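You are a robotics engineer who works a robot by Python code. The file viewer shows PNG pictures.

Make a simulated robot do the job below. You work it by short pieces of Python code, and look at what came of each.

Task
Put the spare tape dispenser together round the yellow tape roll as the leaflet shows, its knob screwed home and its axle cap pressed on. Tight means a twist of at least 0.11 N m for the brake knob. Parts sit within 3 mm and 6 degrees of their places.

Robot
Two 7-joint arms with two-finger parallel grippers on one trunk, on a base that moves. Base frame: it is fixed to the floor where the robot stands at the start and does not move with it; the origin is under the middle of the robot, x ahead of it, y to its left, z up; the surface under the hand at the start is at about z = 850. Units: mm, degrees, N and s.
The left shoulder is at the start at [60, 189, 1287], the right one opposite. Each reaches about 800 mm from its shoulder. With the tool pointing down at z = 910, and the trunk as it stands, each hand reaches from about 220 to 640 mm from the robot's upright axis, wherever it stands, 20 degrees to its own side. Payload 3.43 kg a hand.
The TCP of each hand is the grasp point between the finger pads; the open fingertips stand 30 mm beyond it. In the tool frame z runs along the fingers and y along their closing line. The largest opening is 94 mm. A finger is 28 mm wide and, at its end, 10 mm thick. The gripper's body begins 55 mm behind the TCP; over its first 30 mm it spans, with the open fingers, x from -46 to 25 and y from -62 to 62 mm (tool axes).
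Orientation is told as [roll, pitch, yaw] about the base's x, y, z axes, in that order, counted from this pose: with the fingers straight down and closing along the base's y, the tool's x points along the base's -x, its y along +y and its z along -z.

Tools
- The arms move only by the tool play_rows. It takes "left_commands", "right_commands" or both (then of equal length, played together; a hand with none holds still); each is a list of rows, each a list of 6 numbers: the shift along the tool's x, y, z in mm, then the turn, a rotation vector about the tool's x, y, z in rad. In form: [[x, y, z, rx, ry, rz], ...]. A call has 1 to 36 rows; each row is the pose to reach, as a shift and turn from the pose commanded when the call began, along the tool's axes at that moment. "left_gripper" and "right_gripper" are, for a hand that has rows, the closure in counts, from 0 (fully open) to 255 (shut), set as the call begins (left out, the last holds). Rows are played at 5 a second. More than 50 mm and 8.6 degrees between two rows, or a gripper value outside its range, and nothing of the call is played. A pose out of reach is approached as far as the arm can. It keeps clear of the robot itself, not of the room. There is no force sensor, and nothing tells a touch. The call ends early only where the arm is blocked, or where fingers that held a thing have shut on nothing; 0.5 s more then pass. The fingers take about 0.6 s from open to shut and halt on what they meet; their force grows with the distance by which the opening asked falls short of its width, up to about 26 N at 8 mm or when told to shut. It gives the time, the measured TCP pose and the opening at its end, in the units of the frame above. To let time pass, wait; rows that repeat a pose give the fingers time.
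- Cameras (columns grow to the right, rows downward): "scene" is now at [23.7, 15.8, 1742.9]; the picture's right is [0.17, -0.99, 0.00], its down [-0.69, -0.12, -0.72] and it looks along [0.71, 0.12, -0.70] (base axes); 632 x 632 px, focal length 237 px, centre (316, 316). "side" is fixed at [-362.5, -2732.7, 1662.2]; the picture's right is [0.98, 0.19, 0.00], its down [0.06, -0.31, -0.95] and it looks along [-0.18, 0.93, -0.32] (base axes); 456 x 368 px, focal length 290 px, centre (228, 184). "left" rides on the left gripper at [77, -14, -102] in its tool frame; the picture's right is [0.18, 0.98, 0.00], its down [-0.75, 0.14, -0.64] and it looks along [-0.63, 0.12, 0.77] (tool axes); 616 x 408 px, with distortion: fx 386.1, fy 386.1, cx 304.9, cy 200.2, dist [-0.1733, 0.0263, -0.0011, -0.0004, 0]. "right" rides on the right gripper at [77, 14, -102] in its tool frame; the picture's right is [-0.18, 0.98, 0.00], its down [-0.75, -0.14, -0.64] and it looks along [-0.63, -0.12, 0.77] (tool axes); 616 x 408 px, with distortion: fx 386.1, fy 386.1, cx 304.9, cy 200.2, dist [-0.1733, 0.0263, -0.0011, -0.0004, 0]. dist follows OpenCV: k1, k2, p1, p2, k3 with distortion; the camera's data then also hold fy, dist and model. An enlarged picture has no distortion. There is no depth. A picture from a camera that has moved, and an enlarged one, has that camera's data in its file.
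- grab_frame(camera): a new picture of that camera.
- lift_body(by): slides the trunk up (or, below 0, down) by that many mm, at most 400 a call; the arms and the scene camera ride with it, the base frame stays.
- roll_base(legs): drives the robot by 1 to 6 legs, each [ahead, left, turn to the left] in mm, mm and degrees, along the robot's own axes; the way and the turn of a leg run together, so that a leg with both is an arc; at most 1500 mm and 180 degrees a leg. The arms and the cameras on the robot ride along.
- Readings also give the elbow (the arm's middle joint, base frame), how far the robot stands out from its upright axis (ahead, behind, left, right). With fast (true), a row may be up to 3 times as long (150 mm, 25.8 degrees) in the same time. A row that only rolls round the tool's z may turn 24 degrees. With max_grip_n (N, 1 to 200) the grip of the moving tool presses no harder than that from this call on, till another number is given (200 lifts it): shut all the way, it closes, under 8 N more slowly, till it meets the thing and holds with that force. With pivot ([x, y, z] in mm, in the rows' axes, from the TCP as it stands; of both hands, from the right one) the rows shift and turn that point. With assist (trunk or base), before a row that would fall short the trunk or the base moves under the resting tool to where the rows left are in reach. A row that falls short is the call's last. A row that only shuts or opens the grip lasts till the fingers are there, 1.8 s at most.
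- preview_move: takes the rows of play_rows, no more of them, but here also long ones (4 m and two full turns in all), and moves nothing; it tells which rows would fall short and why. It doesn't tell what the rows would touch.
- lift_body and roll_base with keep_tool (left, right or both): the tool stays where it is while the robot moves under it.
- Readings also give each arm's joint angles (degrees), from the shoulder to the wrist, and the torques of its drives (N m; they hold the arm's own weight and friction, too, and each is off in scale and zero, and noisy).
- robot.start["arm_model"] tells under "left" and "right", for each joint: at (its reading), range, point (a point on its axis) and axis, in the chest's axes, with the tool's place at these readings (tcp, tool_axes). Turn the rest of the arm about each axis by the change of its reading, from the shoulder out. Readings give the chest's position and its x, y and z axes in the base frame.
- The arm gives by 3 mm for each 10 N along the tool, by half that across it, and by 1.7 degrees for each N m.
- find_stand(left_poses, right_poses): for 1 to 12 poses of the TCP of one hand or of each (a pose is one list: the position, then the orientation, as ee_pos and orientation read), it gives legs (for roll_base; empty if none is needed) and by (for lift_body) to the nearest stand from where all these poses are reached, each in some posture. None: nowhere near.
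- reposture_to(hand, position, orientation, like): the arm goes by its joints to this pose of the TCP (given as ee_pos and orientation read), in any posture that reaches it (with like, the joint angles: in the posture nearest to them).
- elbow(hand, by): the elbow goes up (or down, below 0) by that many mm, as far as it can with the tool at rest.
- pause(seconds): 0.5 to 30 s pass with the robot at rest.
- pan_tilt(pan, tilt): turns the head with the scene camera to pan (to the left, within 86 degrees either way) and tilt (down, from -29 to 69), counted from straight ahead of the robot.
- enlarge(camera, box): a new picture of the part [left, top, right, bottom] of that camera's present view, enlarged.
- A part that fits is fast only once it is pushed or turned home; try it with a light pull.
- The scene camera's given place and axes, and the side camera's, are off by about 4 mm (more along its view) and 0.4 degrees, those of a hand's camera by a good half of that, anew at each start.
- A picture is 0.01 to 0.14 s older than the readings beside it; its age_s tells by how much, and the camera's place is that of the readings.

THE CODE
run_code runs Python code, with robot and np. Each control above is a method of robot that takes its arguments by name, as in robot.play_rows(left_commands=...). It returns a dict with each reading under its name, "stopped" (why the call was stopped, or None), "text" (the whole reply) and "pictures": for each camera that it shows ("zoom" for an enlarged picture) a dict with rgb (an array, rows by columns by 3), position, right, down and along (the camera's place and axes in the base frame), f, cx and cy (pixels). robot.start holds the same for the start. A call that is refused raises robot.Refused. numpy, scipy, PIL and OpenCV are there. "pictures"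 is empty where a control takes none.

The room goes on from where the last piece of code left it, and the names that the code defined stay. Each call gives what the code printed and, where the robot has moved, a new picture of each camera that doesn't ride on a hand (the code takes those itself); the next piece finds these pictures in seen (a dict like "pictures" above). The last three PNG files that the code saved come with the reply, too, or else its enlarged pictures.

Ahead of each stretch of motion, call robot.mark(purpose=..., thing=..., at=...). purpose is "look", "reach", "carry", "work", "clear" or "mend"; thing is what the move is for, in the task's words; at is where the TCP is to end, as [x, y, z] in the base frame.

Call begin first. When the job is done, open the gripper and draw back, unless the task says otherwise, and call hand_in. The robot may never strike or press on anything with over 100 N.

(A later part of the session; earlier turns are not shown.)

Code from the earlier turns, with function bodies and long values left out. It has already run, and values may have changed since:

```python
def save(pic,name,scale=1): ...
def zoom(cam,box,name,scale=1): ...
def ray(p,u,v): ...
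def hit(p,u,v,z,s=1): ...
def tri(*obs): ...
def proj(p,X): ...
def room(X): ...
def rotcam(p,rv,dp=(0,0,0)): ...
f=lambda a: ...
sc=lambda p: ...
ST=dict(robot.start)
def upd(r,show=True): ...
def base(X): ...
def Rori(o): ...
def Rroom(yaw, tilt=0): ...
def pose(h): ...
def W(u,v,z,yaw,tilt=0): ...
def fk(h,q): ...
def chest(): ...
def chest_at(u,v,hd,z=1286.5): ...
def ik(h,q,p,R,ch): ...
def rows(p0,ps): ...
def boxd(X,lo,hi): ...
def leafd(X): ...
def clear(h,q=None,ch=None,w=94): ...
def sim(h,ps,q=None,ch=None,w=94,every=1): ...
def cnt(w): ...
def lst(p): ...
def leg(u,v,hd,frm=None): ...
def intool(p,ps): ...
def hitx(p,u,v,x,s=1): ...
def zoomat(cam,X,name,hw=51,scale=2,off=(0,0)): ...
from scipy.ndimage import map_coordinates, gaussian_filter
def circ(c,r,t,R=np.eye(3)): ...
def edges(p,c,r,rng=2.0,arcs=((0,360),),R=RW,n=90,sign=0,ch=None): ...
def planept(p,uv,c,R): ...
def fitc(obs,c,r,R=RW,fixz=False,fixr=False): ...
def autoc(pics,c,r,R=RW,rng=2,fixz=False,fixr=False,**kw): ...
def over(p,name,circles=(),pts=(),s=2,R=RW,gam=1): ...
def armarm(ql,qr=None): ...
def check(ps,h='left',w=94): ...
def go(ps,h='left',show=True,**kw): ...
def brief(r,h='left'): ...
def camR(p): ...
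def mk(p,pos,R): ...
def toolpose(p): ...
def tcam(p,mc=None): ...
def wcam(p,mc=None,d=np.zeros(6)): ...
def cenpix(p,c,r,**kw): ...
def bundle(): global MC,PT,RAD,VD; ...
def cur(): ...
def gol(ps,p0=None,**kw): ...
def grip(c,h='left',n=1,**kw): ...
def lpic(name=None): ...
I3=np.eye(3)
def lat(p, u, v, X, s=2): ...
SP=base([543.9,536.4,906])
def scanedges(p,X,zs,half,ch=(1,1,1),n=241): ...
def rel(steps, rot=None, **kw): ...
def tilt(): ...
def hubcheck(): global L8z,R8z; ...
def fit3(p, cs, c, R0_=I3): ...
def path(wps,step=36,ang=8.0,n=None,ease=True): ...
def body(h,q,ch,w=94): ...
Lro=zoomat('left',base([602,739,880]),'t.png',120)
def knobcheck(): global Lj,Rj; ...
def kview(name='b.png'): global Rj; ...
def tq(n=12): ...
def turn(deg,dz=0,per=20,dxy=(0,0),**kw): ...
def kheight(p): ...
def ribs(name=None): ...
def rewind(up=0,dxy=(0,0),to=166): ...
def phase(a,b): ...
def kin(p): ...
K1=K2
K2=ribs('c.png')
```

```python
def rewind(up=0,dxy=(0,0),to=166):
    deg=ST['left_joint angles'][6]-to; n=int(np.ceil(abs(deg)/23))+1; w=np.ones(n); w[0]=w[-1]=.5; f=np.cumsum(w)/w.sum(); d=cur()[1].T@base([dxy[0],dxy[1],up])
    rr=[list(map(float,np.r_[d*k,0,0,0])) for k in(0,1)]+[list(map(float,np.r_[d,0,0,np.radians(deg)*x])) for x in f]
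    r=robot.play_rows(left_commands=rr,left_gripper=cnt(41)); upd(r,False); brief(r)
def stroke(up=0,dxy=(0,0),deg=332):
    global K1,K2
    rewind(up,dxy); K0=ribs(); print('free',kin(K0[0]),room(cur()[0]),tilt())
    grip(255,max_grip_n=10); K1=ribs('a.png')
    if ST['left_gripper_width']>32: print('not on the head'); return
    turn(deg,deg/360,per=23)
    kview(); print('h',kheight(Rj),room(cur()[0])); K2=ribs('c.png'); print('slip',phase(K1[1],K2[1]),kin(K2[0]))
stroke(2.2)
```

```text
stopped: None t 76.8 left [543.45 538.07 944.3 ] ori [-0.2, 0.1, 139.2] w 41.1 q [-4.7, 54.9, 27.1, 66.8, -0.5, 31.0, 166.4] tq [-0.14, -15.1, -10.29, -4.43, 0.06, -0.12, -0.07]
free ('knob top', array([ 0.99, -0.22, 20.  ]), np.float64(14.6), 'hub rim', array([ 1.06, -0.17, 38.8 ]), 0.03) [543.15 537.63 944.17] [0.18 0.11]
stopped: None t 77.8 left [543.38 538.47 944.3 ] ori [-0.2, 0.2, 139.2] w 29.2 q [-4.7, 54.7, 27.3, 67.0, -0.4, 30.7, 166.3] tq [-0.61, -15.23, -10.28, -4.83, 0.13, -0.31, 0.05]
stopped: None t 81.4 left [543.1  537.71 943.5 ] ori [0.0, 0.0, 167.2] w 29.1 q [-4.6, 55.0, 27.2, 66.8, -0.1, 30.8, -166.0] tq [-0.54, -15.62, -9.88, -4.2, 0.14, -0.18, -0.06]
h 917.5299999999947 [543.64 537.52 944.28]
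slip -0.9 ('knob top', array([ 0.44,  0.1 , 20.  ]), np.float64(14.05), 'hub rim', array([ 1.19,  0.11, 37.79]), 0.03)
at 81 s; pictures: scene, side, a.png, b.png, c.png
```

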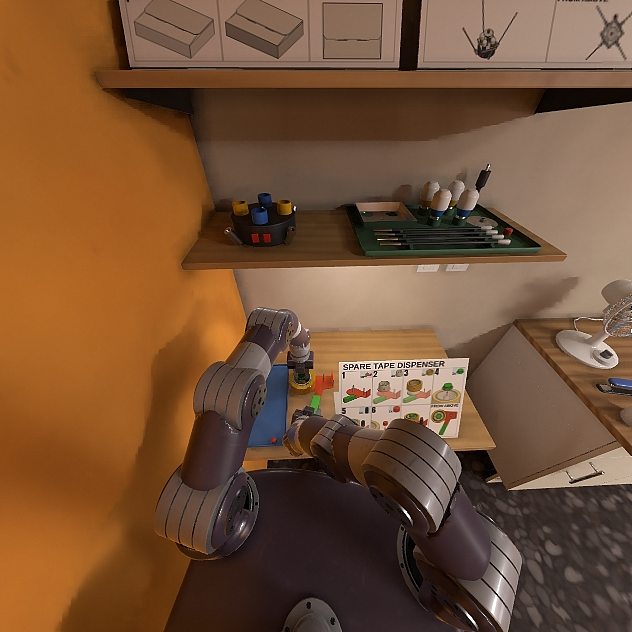

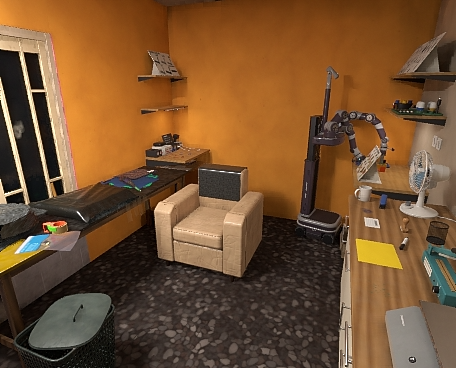

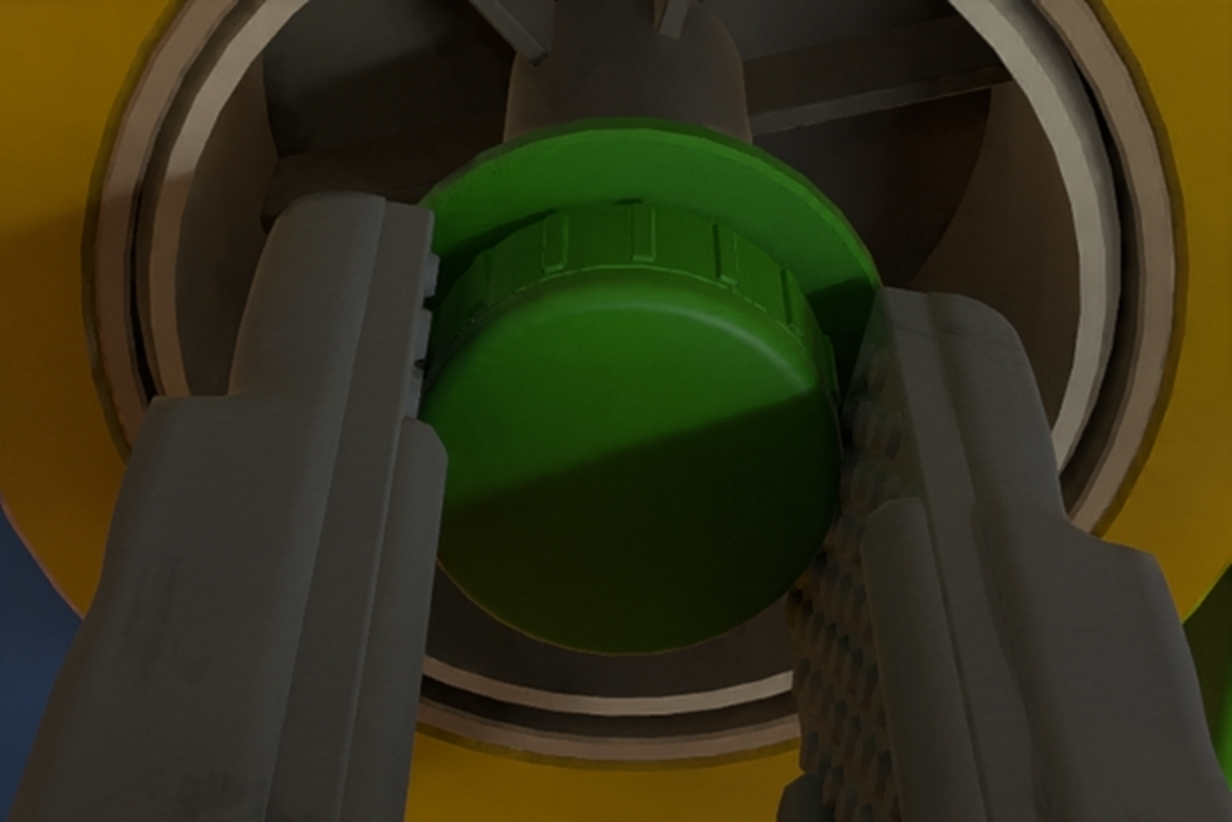

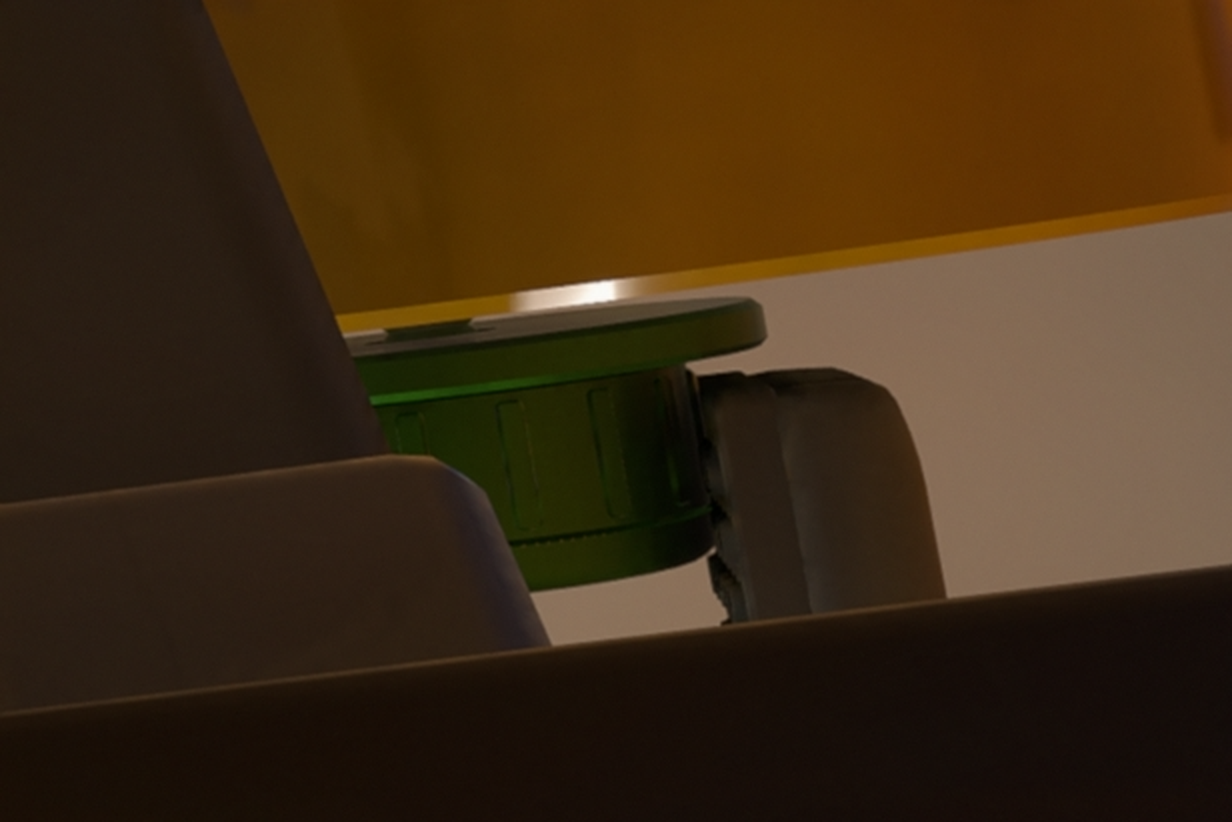

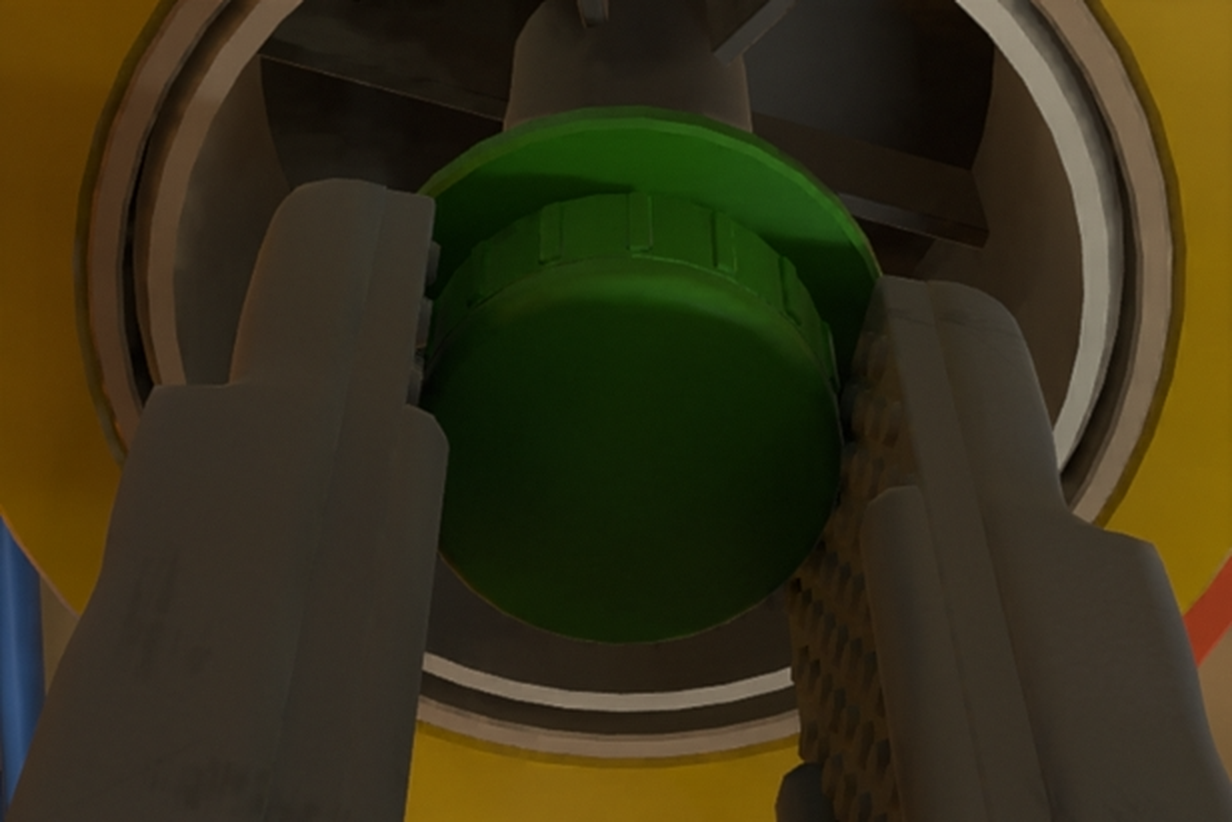

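```python
def zedge(p,la,z0,z1,sg=1):
    o=np.array(p['position']);h=SP[:2]-o[:2];h/=np.linalg.norm(h);l=np.array([-h[1],h[0]]); zs=np.arange(z0,z1,0.02); im=gaussian_filter(p['rgb'][...,2].astype(float),.8); v=0
    for dl in(-.6,-.3,0,.3,.6):
        uv=proj(p,np.c_[np.tile(SP[:2]+(la+dl)*l,(len(zs),1)),zs]); v=v+map_coordinates(im,[uv[:,1]-.5,uv[:,0]-.5],order=2)
    return zs[(sg*np.gradient(v)).argmax()]
def kheight(p): return round(zedge(p,11,921,929.5)-zedge(p,32,906,913),2)
print('knob top over roll',kheight(Rj))
stroke(0,(0,-0.4))
```

```text
knob top over roll 15.76
stopped: None t 85.7 left [543.02 537.6  943.3 ] ori [-0.3, 0.2, 139.5] w 41.4 q [-4.8, 54.5, 28.3, 66.1, -0.5, 30.8, 166.8] tq [-0.25, -15.4, -9.94, -3.94, -0.02, -0.14, -0.02]
free ('knob top', array([ 1.1 , -0.47, 20.  ]), np.float64(14.57), 'hub rim', array([ 1.52, -0.49, 37.49]), 0.03) [542.64 538.07 943.49] [0.32 0.16]
stopped: None t 86.6 left [543.22 537.63 943.5 ] ori [0.0, 0.0, 139.3] w 29.3 q [-4.6, 54.6, 28.2, 66.0, -0.3, 31.0, 166.2] tq [0.27, -15.2, -10.35, -4.15, 0.01, -0.03, -0.09]
stopped: None t 90.2 left [543.38 536.04 942.5 ] ori [-0.1, 0.2, 167.4] w 29.3 q [-4.7, 54.9, 27.9, 66.1, -0.3, 31.0, -165.7] tq [-0.63, -15.37, -9.97, -4.16, 0.09, -0.22, -0.1]
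h 17.84 [542.76 536.19 942.43]
slip -0.1 ('knob top', array([ 0.54,  0.12, 20.  ]), np.float64(14.22), 'hub rim', array([ 1.36,  0.07, 36.51]), 0.03)
at 90 s; pictures: scene, side, a.png, b.png, c.png
```

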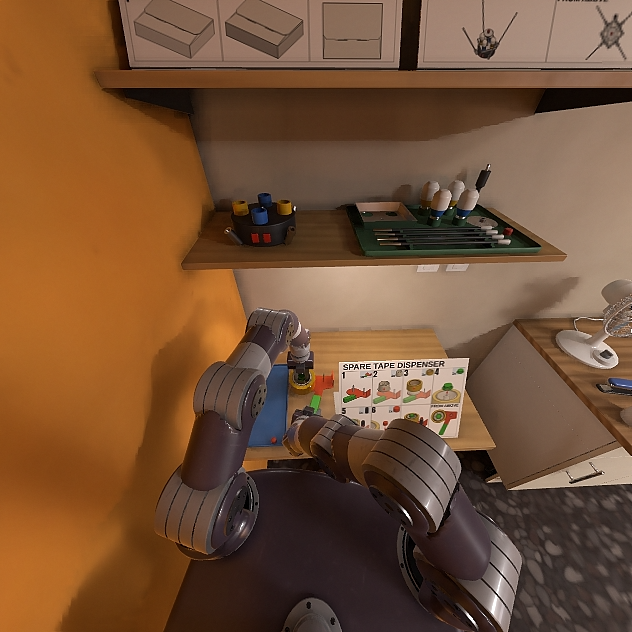

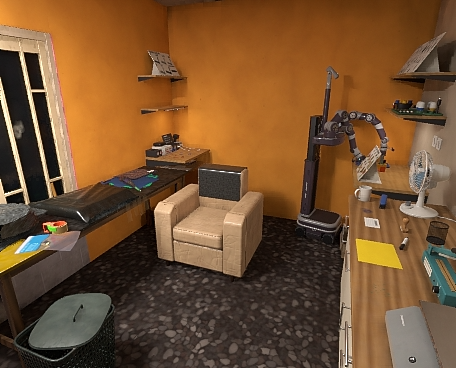

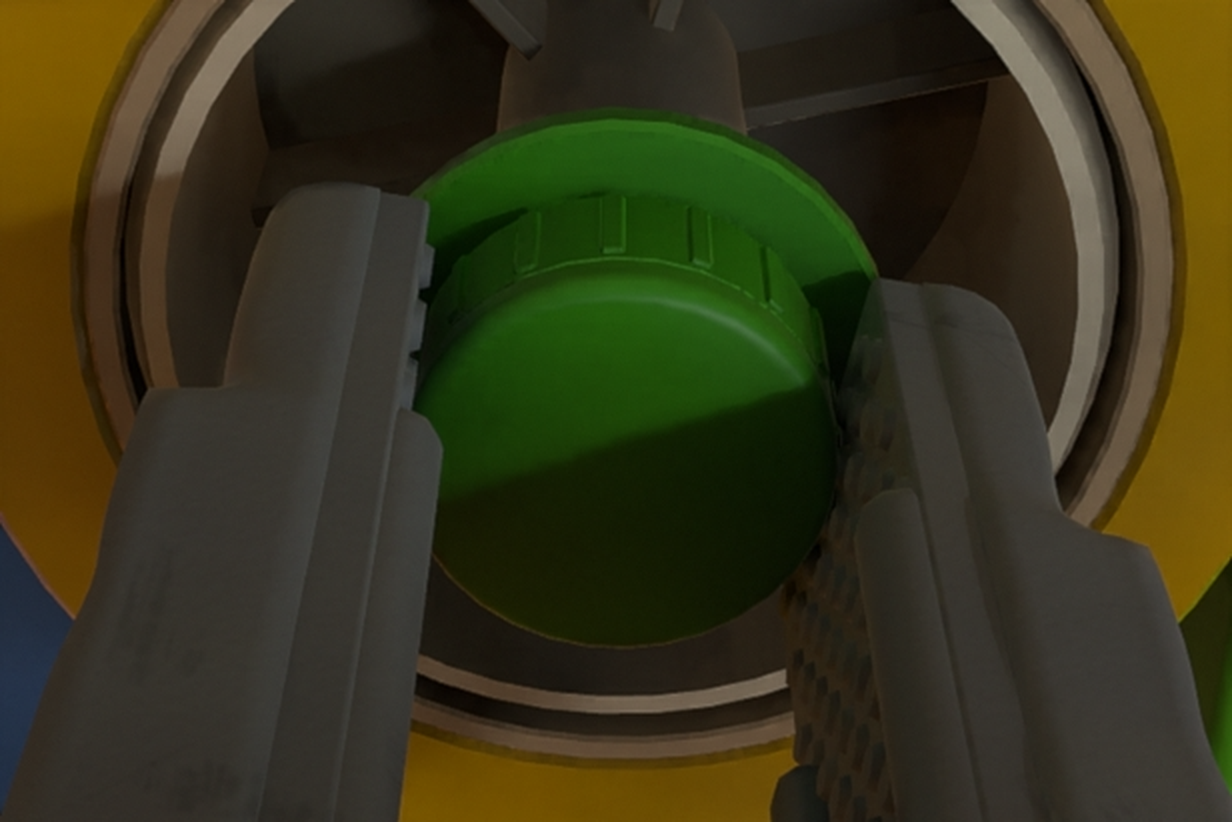

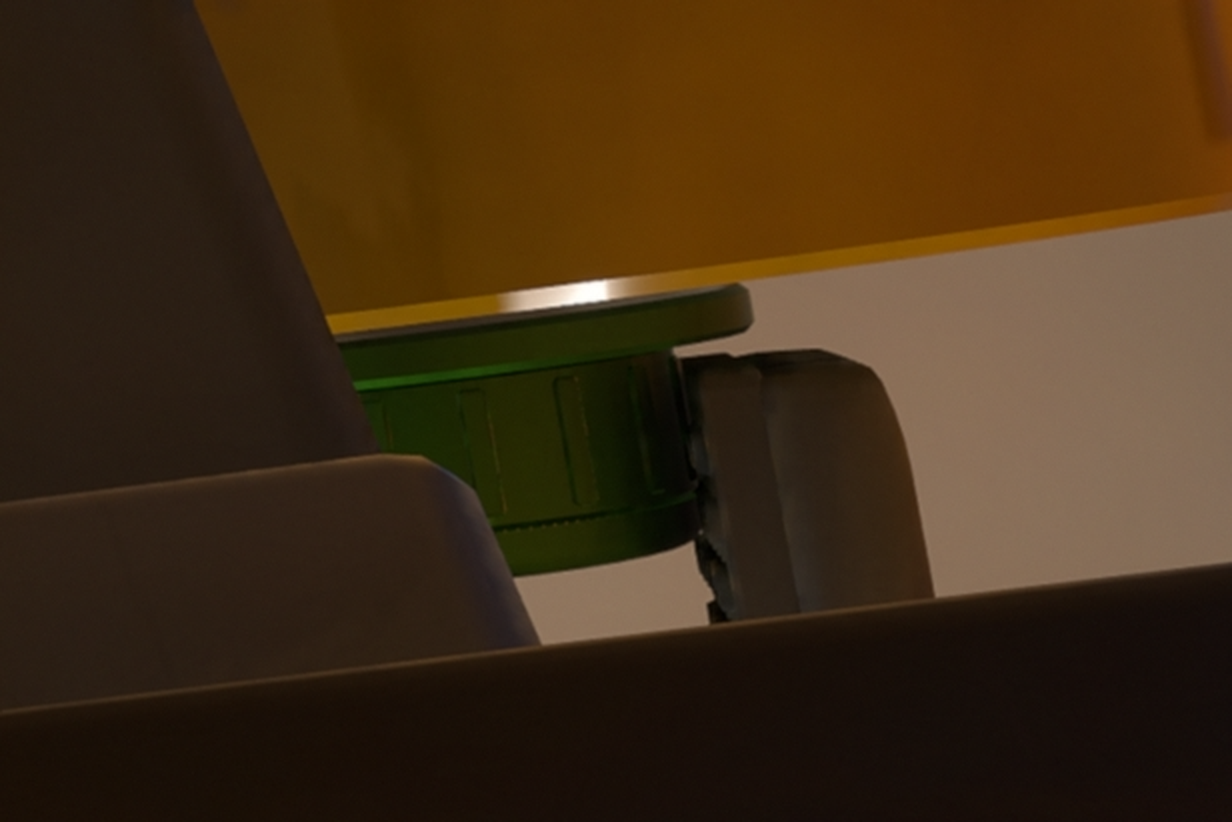

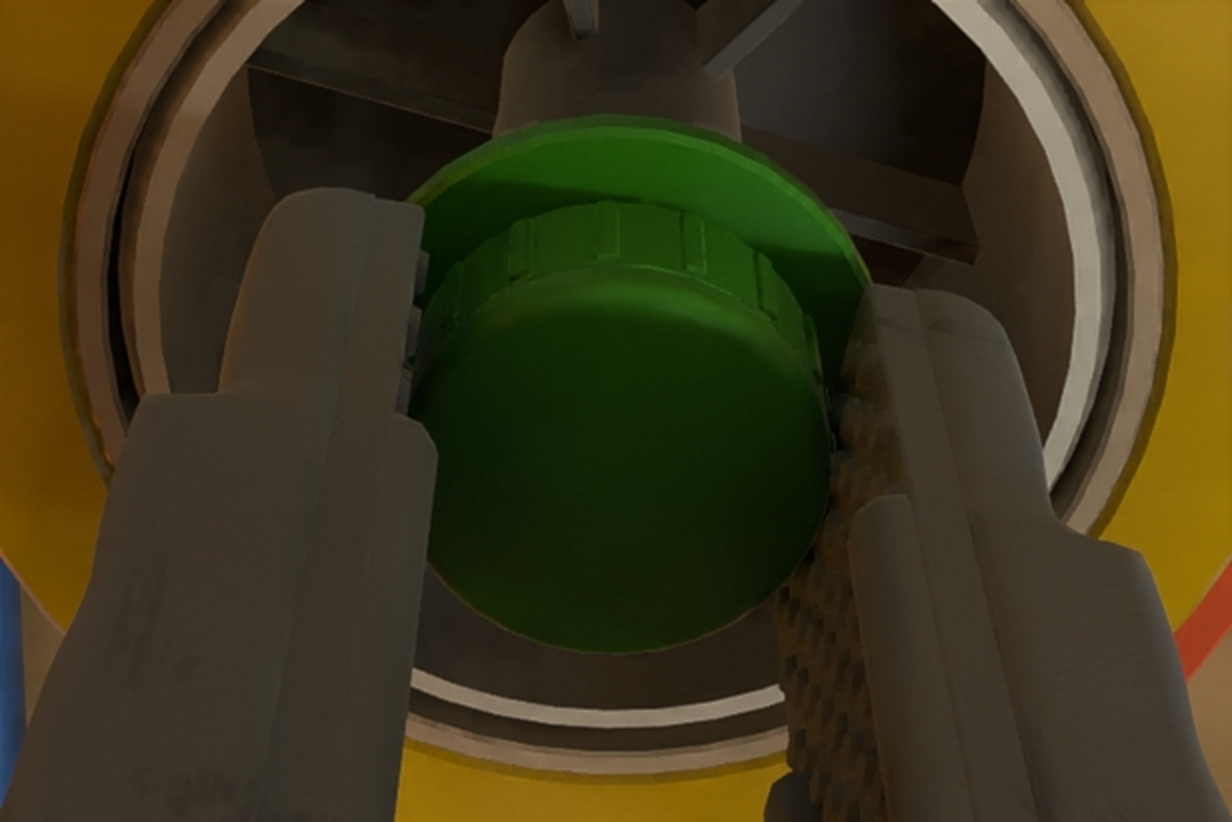

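```python
def kheight(p): return round(zedge(p,11,922,928)-zedge(p,32,909.3,912),2)
print('knob top over roll',kheight(Rj))
rewind(0,(0.3,-0.2)); grip(255,max_grip_n=10); K1=ribs('a.png')
if ST['left_gripper_width']<32:
    for d in(150,50,45,45,42):
        turn(d,d/360,per=18); K2=ribs('c.png'); sl=phase(K1[1],K2[1]); print('slip',sl,'right tq',ST['right_joint torques'])
        if abs(sl)>2 or abs(ST['left_joint torques'][6])>0.2: break
kview()
```

```text
knob top over roll 14.72
stopped: None t 94.5 left [543.5  535.95 942.  ] ori [-0.2, 0.0, 139.4] w 41.2 q [-4.7, 54.7, 28.6, 65.3, -0.4, 31.3, 166.6] tq [-0.25, -14.79, -10.54, -4.52, 0.09, 0.02, -0.03]
stopped: None t 95.4 left [543.73 535.79 942.9 ] ori [-0.2, 0.2, 139.1] w 29.1 q [-4.7, 54.5, 28.7, 65.5, -0.4, 31.0, 166.3] tq [-0.93, -15.27, -10.27, -4.44, 0.15, -0.28, 0.02]
stopped: None t 97.8 left [543.63 536.99 942.2 ] ori [-0.1, -0.5, -11.2] w 29.1 q [-4.6, 54.4, 28.7, 65.7, -0.2, 30.5, 15.6] tq [-0.34, -14.74, -9.01, -2.93, 0.08, 0.57, 0.0]
slip 0.0 right tq [0.08, -11.13, -6.71, -2.05, -0.1, 0.68, 0.0]
stopped: None t 99.0 left [544.17 537.38 941.6 ] ori [0.1, -0.1, -60.8] w 29.3 q [-4.7, 54.7, 28.5, 65.6, -0.4, 31.1, -33.7] tq [-0.87, -15.28, -9.94, -3.99, 0.05, -0.11, -0.11]
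slip 4.2 right tq [-0.09, -10.77, -6.15, -2.35, -0.48, 0.54, -0.09]
at 99 s; pictures: scene, side, a.png, c.png, b.png
```

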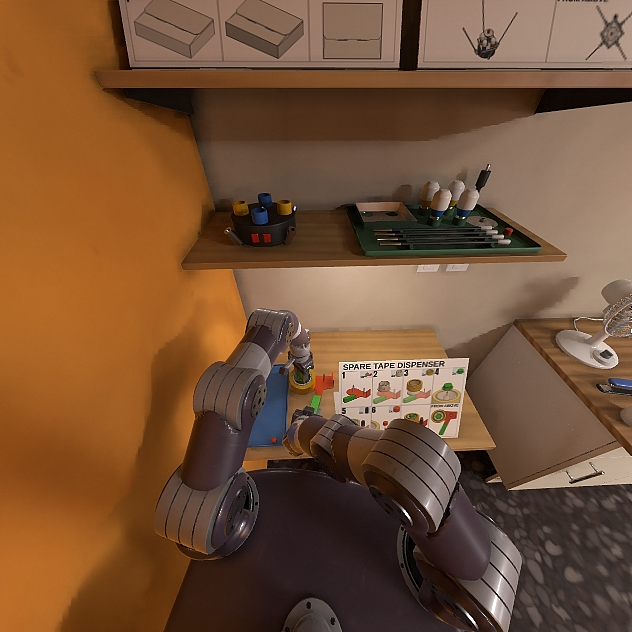

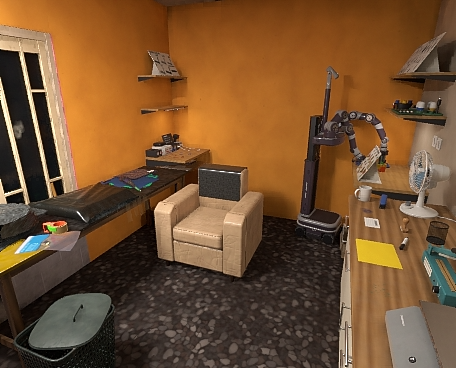

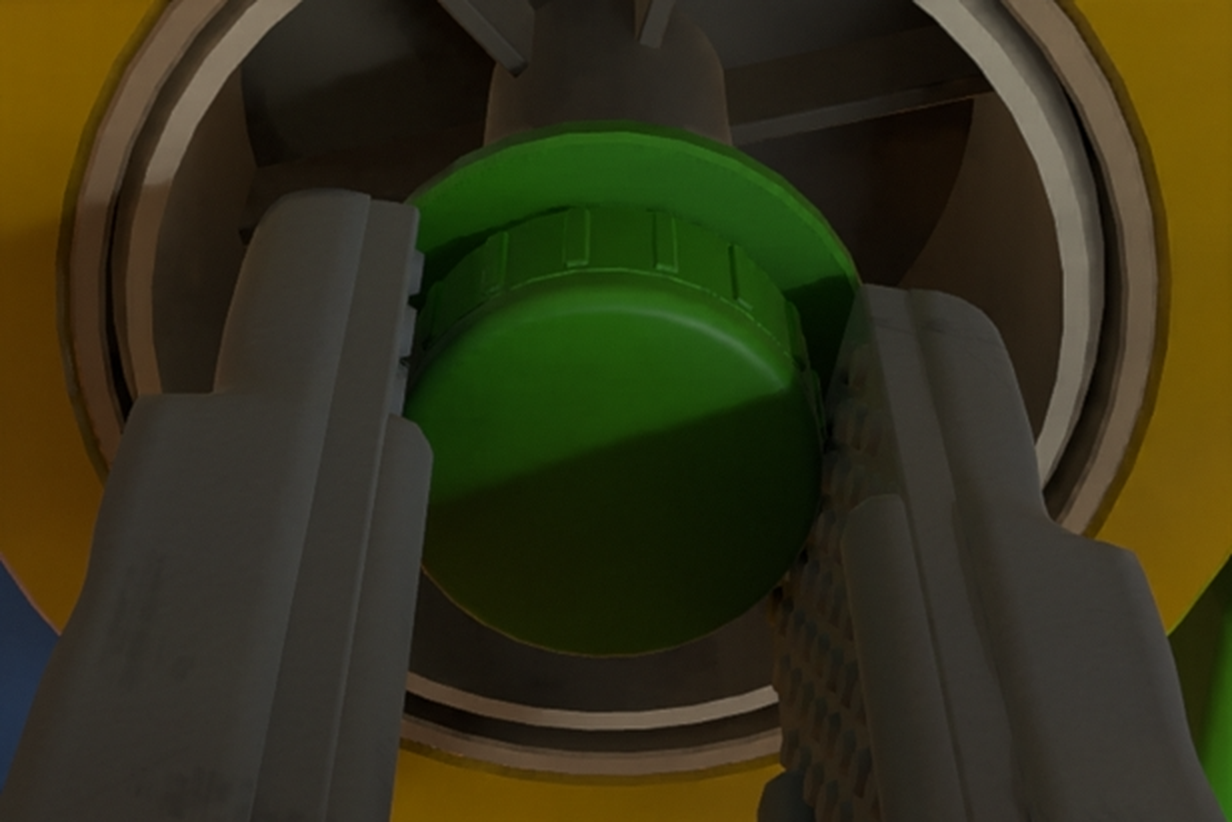

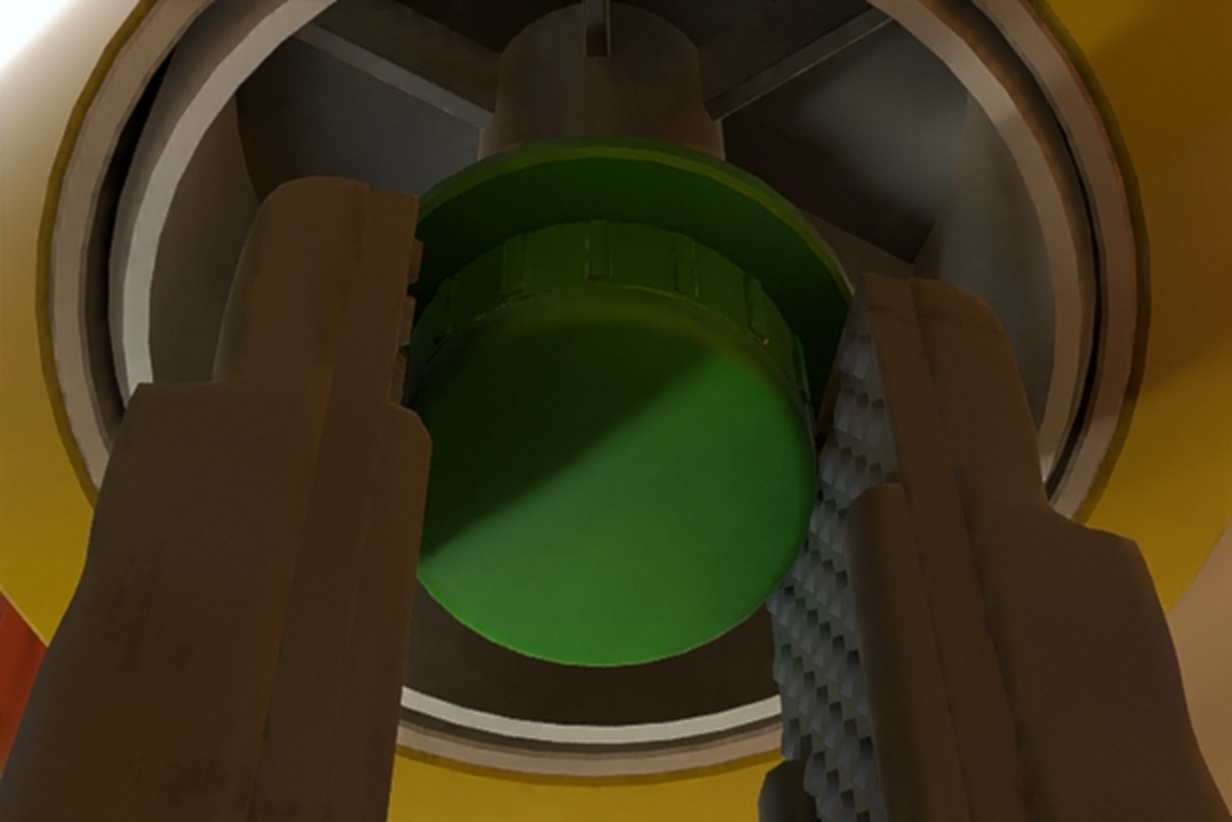

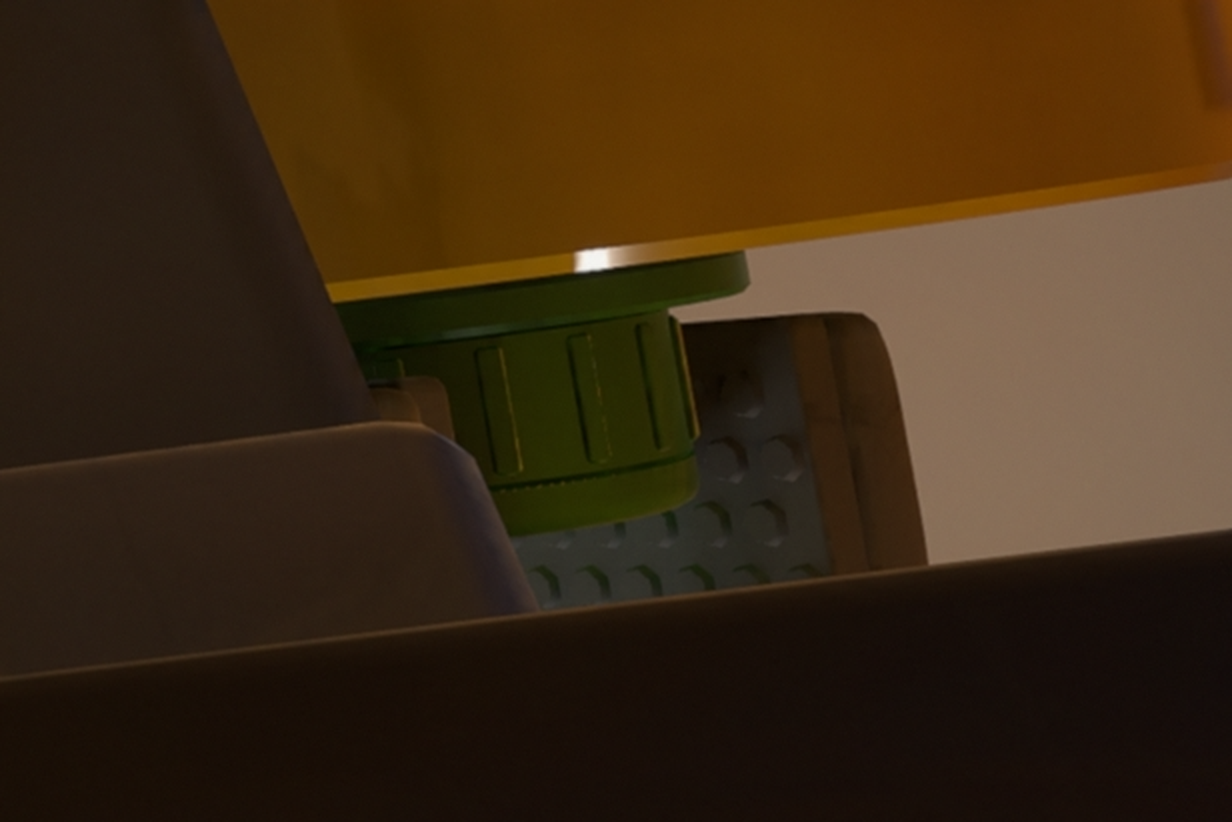

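```python
def ribsR(p):
    o=np.array(p['position']);h=SP[:2]-o[:2];h/=np.linalg.norm(h);l=np.array([-h[1],h[0]]); im=gaussian_filter(p['rgb'][...,1].astype(float),.7)
    zr=zedge(p,40,908,912); e=scanedges(p,SP,[zr+1.6],(19,24))[0]; c=SP[:2]+(e-19.9)*l; a=np.radians(np.arange(2,70,0.1)); v=0
    for dz in(5,6,7,8,9):
        uv=proj(p,np.c_[c+15.1*(np.outer(np.sin(a),l)-np.outer(np.cos(a),h)),np.full(len(a),zr+dz)]); v=v+map_coordinates(im,[uv[:,1]-.5,uv[:,0]-.5],order=2)
    v=v-gaussian_filter(v,30); from scipy.signal import find_peaks
    return np.degrees(a[find_peaks(-v,distance=150)[0]]).round(1)
print('ribs',ribsR(Rj))
r=robot.play_rows(left_commands=[[0]*6]+[[0,0,0,0,0,float(np.radians(x))] for x in(2,5,8,10)],left_gripper=255,max_grip_n=20); upd(r,False); brief(r); print(ST['right_joint torques'])
K3=ribs('c.png'); print('slip',phase(K2[1],K3[1])); kview(); print('ribs',ribsR(Rj))
```

```text
ribs [ 8.1 30.9 53.2]
stopped: None t 100.3 left [543.12 537.61 942.  ] ori [0.3, -0.2, -70.6] w 29.2 q [-4.7, 54.6, 28.6, 65.7, -0.2, 30.8, -43.7] tq [-0.75, -14.52, -10.42, -4.38, -0.05, 0.01, -0.33]
[0.0, -10.65, -6.22, -1.83, -0.41, 0.54, -0.13]
slip -8.3
ribs [15.8 31.3 53.6]
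at 100 s; pictures: scene, side, c.png, b.png
```

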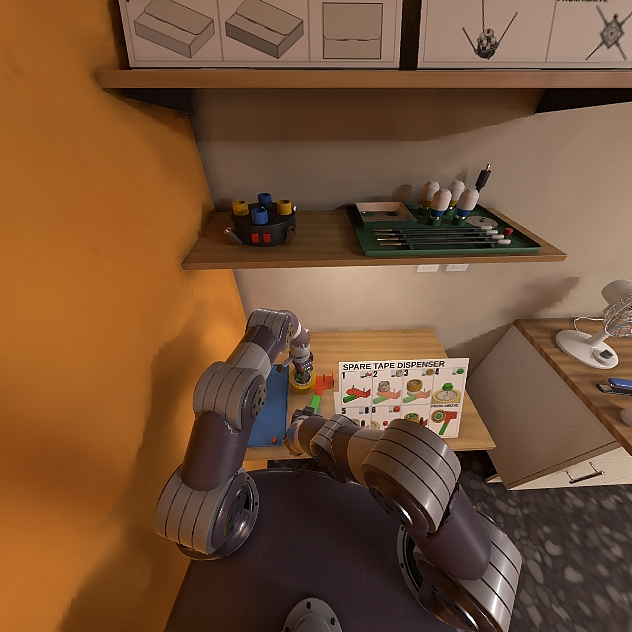

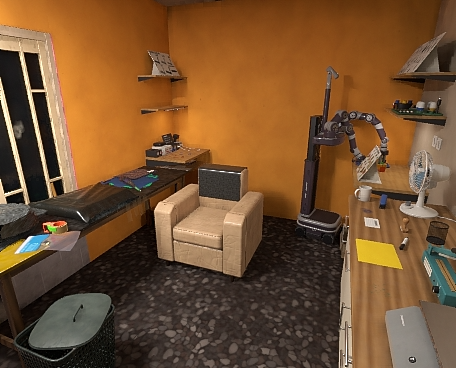

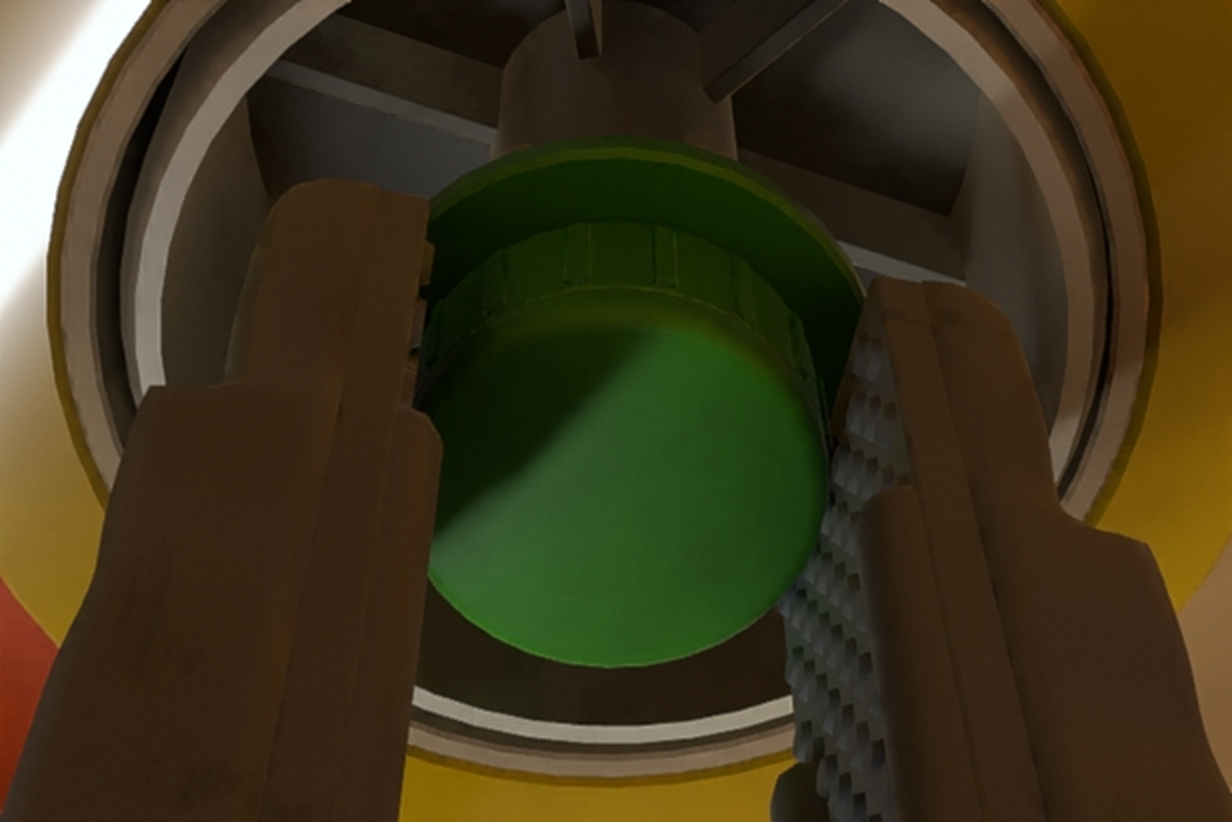

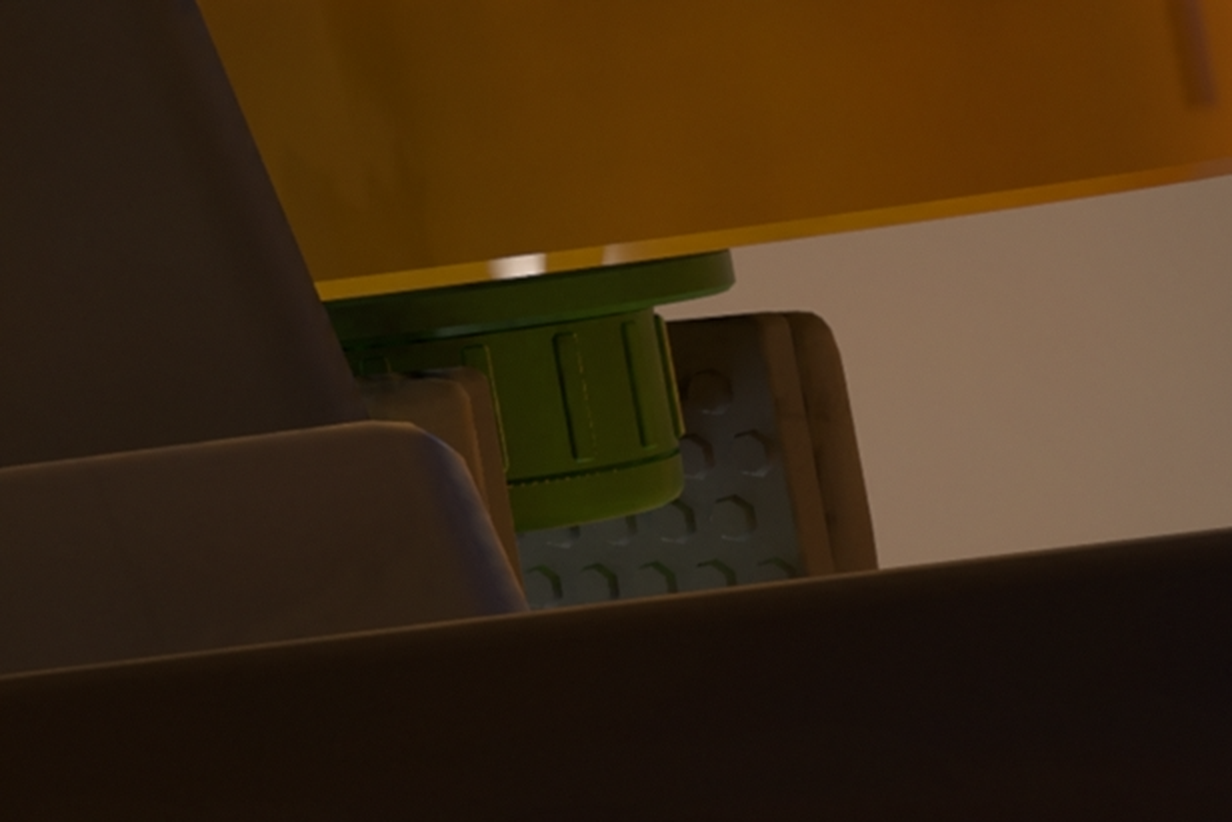

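```python
cr=wcam(Lro)
rb_=autoc([cr],base([600.6,739.8,853.6]),13,fixz=True,rng=2,sign=1,ch=[0,0,1],arcs=((170,310),)); rt_=autoc([cr],base([600.6,739.8,903]),13,fixz=True,rng=2,sign=1,ch=[1,0,0],arcs=((-10,120),)); bo=autoc([cr],hit(cr,590,654,903.5,2),3.3,fixz=True,rng=1,sign=1)
print(room(rb_[0]),rb_[1:],room(rt_[0]),rt_[1:],room(bo[0]),bo[1:])
RO=np.array([600.8,739.8])
robot.mark(purpose='clear',thing='brake knob',at=lst(base([543,537,975])))
grip(cnt(46),n=1,max_grip_n=200)
p0=cur(); a=room(p0[0])
ps=path([p0,W(a[0],a[1],968,-56),W(560,620,985,15),W(RO[0]-4,RO[1]-20,968,82),W(RO[0],RO[1],942,90)],step=30,ang=8.2)
if check(ps,w=46):
    robot.mark(purpose='reach',thing='black roller',at=lst(base([RO[0],RO[1],906])))
    gol(ps,p0)
    Lm=zoomat('left',base([600.8,739.8,885]),'a.png',120); w_=wcam(Lm)
    rb1=autoc([w_],rb_[0],13,fixz=True,rng=2,sign=1,ch=[0,0,1],arcs=((200,350),)); bo1=autoc([w_],bo[0],3.3,fixz=True,rng=1.8,sign=1); print(room(rb1[0]),rb1[1:],room(bo1[0]),bo1[1:],'tcp',room(cur()[0]),tilt())
    Sm=zoomat('scene',base([544,510,890]),'c.png',27,1.5)
    Rm=zoomat('right',base([549,448,908]),'b.png',60)
```

```text
[600.23 740.09 853.6 ] (np.float64(12.902923114988104), 0.021302715346473988) [600.01 739.73 903.  ] (np.float64(12.78009547746316), 0.03472702300437369) [599.94 739.56 903.5 ] (np.float64(3.3257382521472865), 0.021837514064146912)
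stopped: None t 101.1 left [543.12 537.61 942.  ] ori [0.2, -0.3, -71.2] w 46.3 q [-4.7, 54.6, 28.5, 65.6, -0.1, 30.8, -44.4] tq [-0.37, -14.73, -10.4, -4.59, 0.07, -0.04, -0.03]
check 21 rows {'lwall': (9, 'body'), 'table': (62, 'fing'), 'leaf': (88, 'body'), 'shelf': (86, 'fore'), 'brk': (87, 'fore')} arm (82, 'fing', 'fing') q [20. 64. 21. 54.  0. 40. 82.] e 0.3 every row is in reach
stopped: None t 105.8 left [600.21 740.52 942.1 ] ori [-0.1, -0.1, 80.9] w 46.3 q [20.0, 63.4, 22.0, 55.0, -0.2, 39.5, 83.0] tq [-0.63, -16.53, -10.51, -4.71, 0.07, -0.13, -0.03]
[600.81 740.93 853.6 ] (np.float64(12.983845407801535), 0.016038673140794657) [600.72 740.67 903.5 ] (np.float64(3.344358495298569), 0.025737369741585248) tcp [599.9  740.48 942.34] [0.04 0.11]
at 106 s; pictures: scene, side, a.png, c.png, b.png
```

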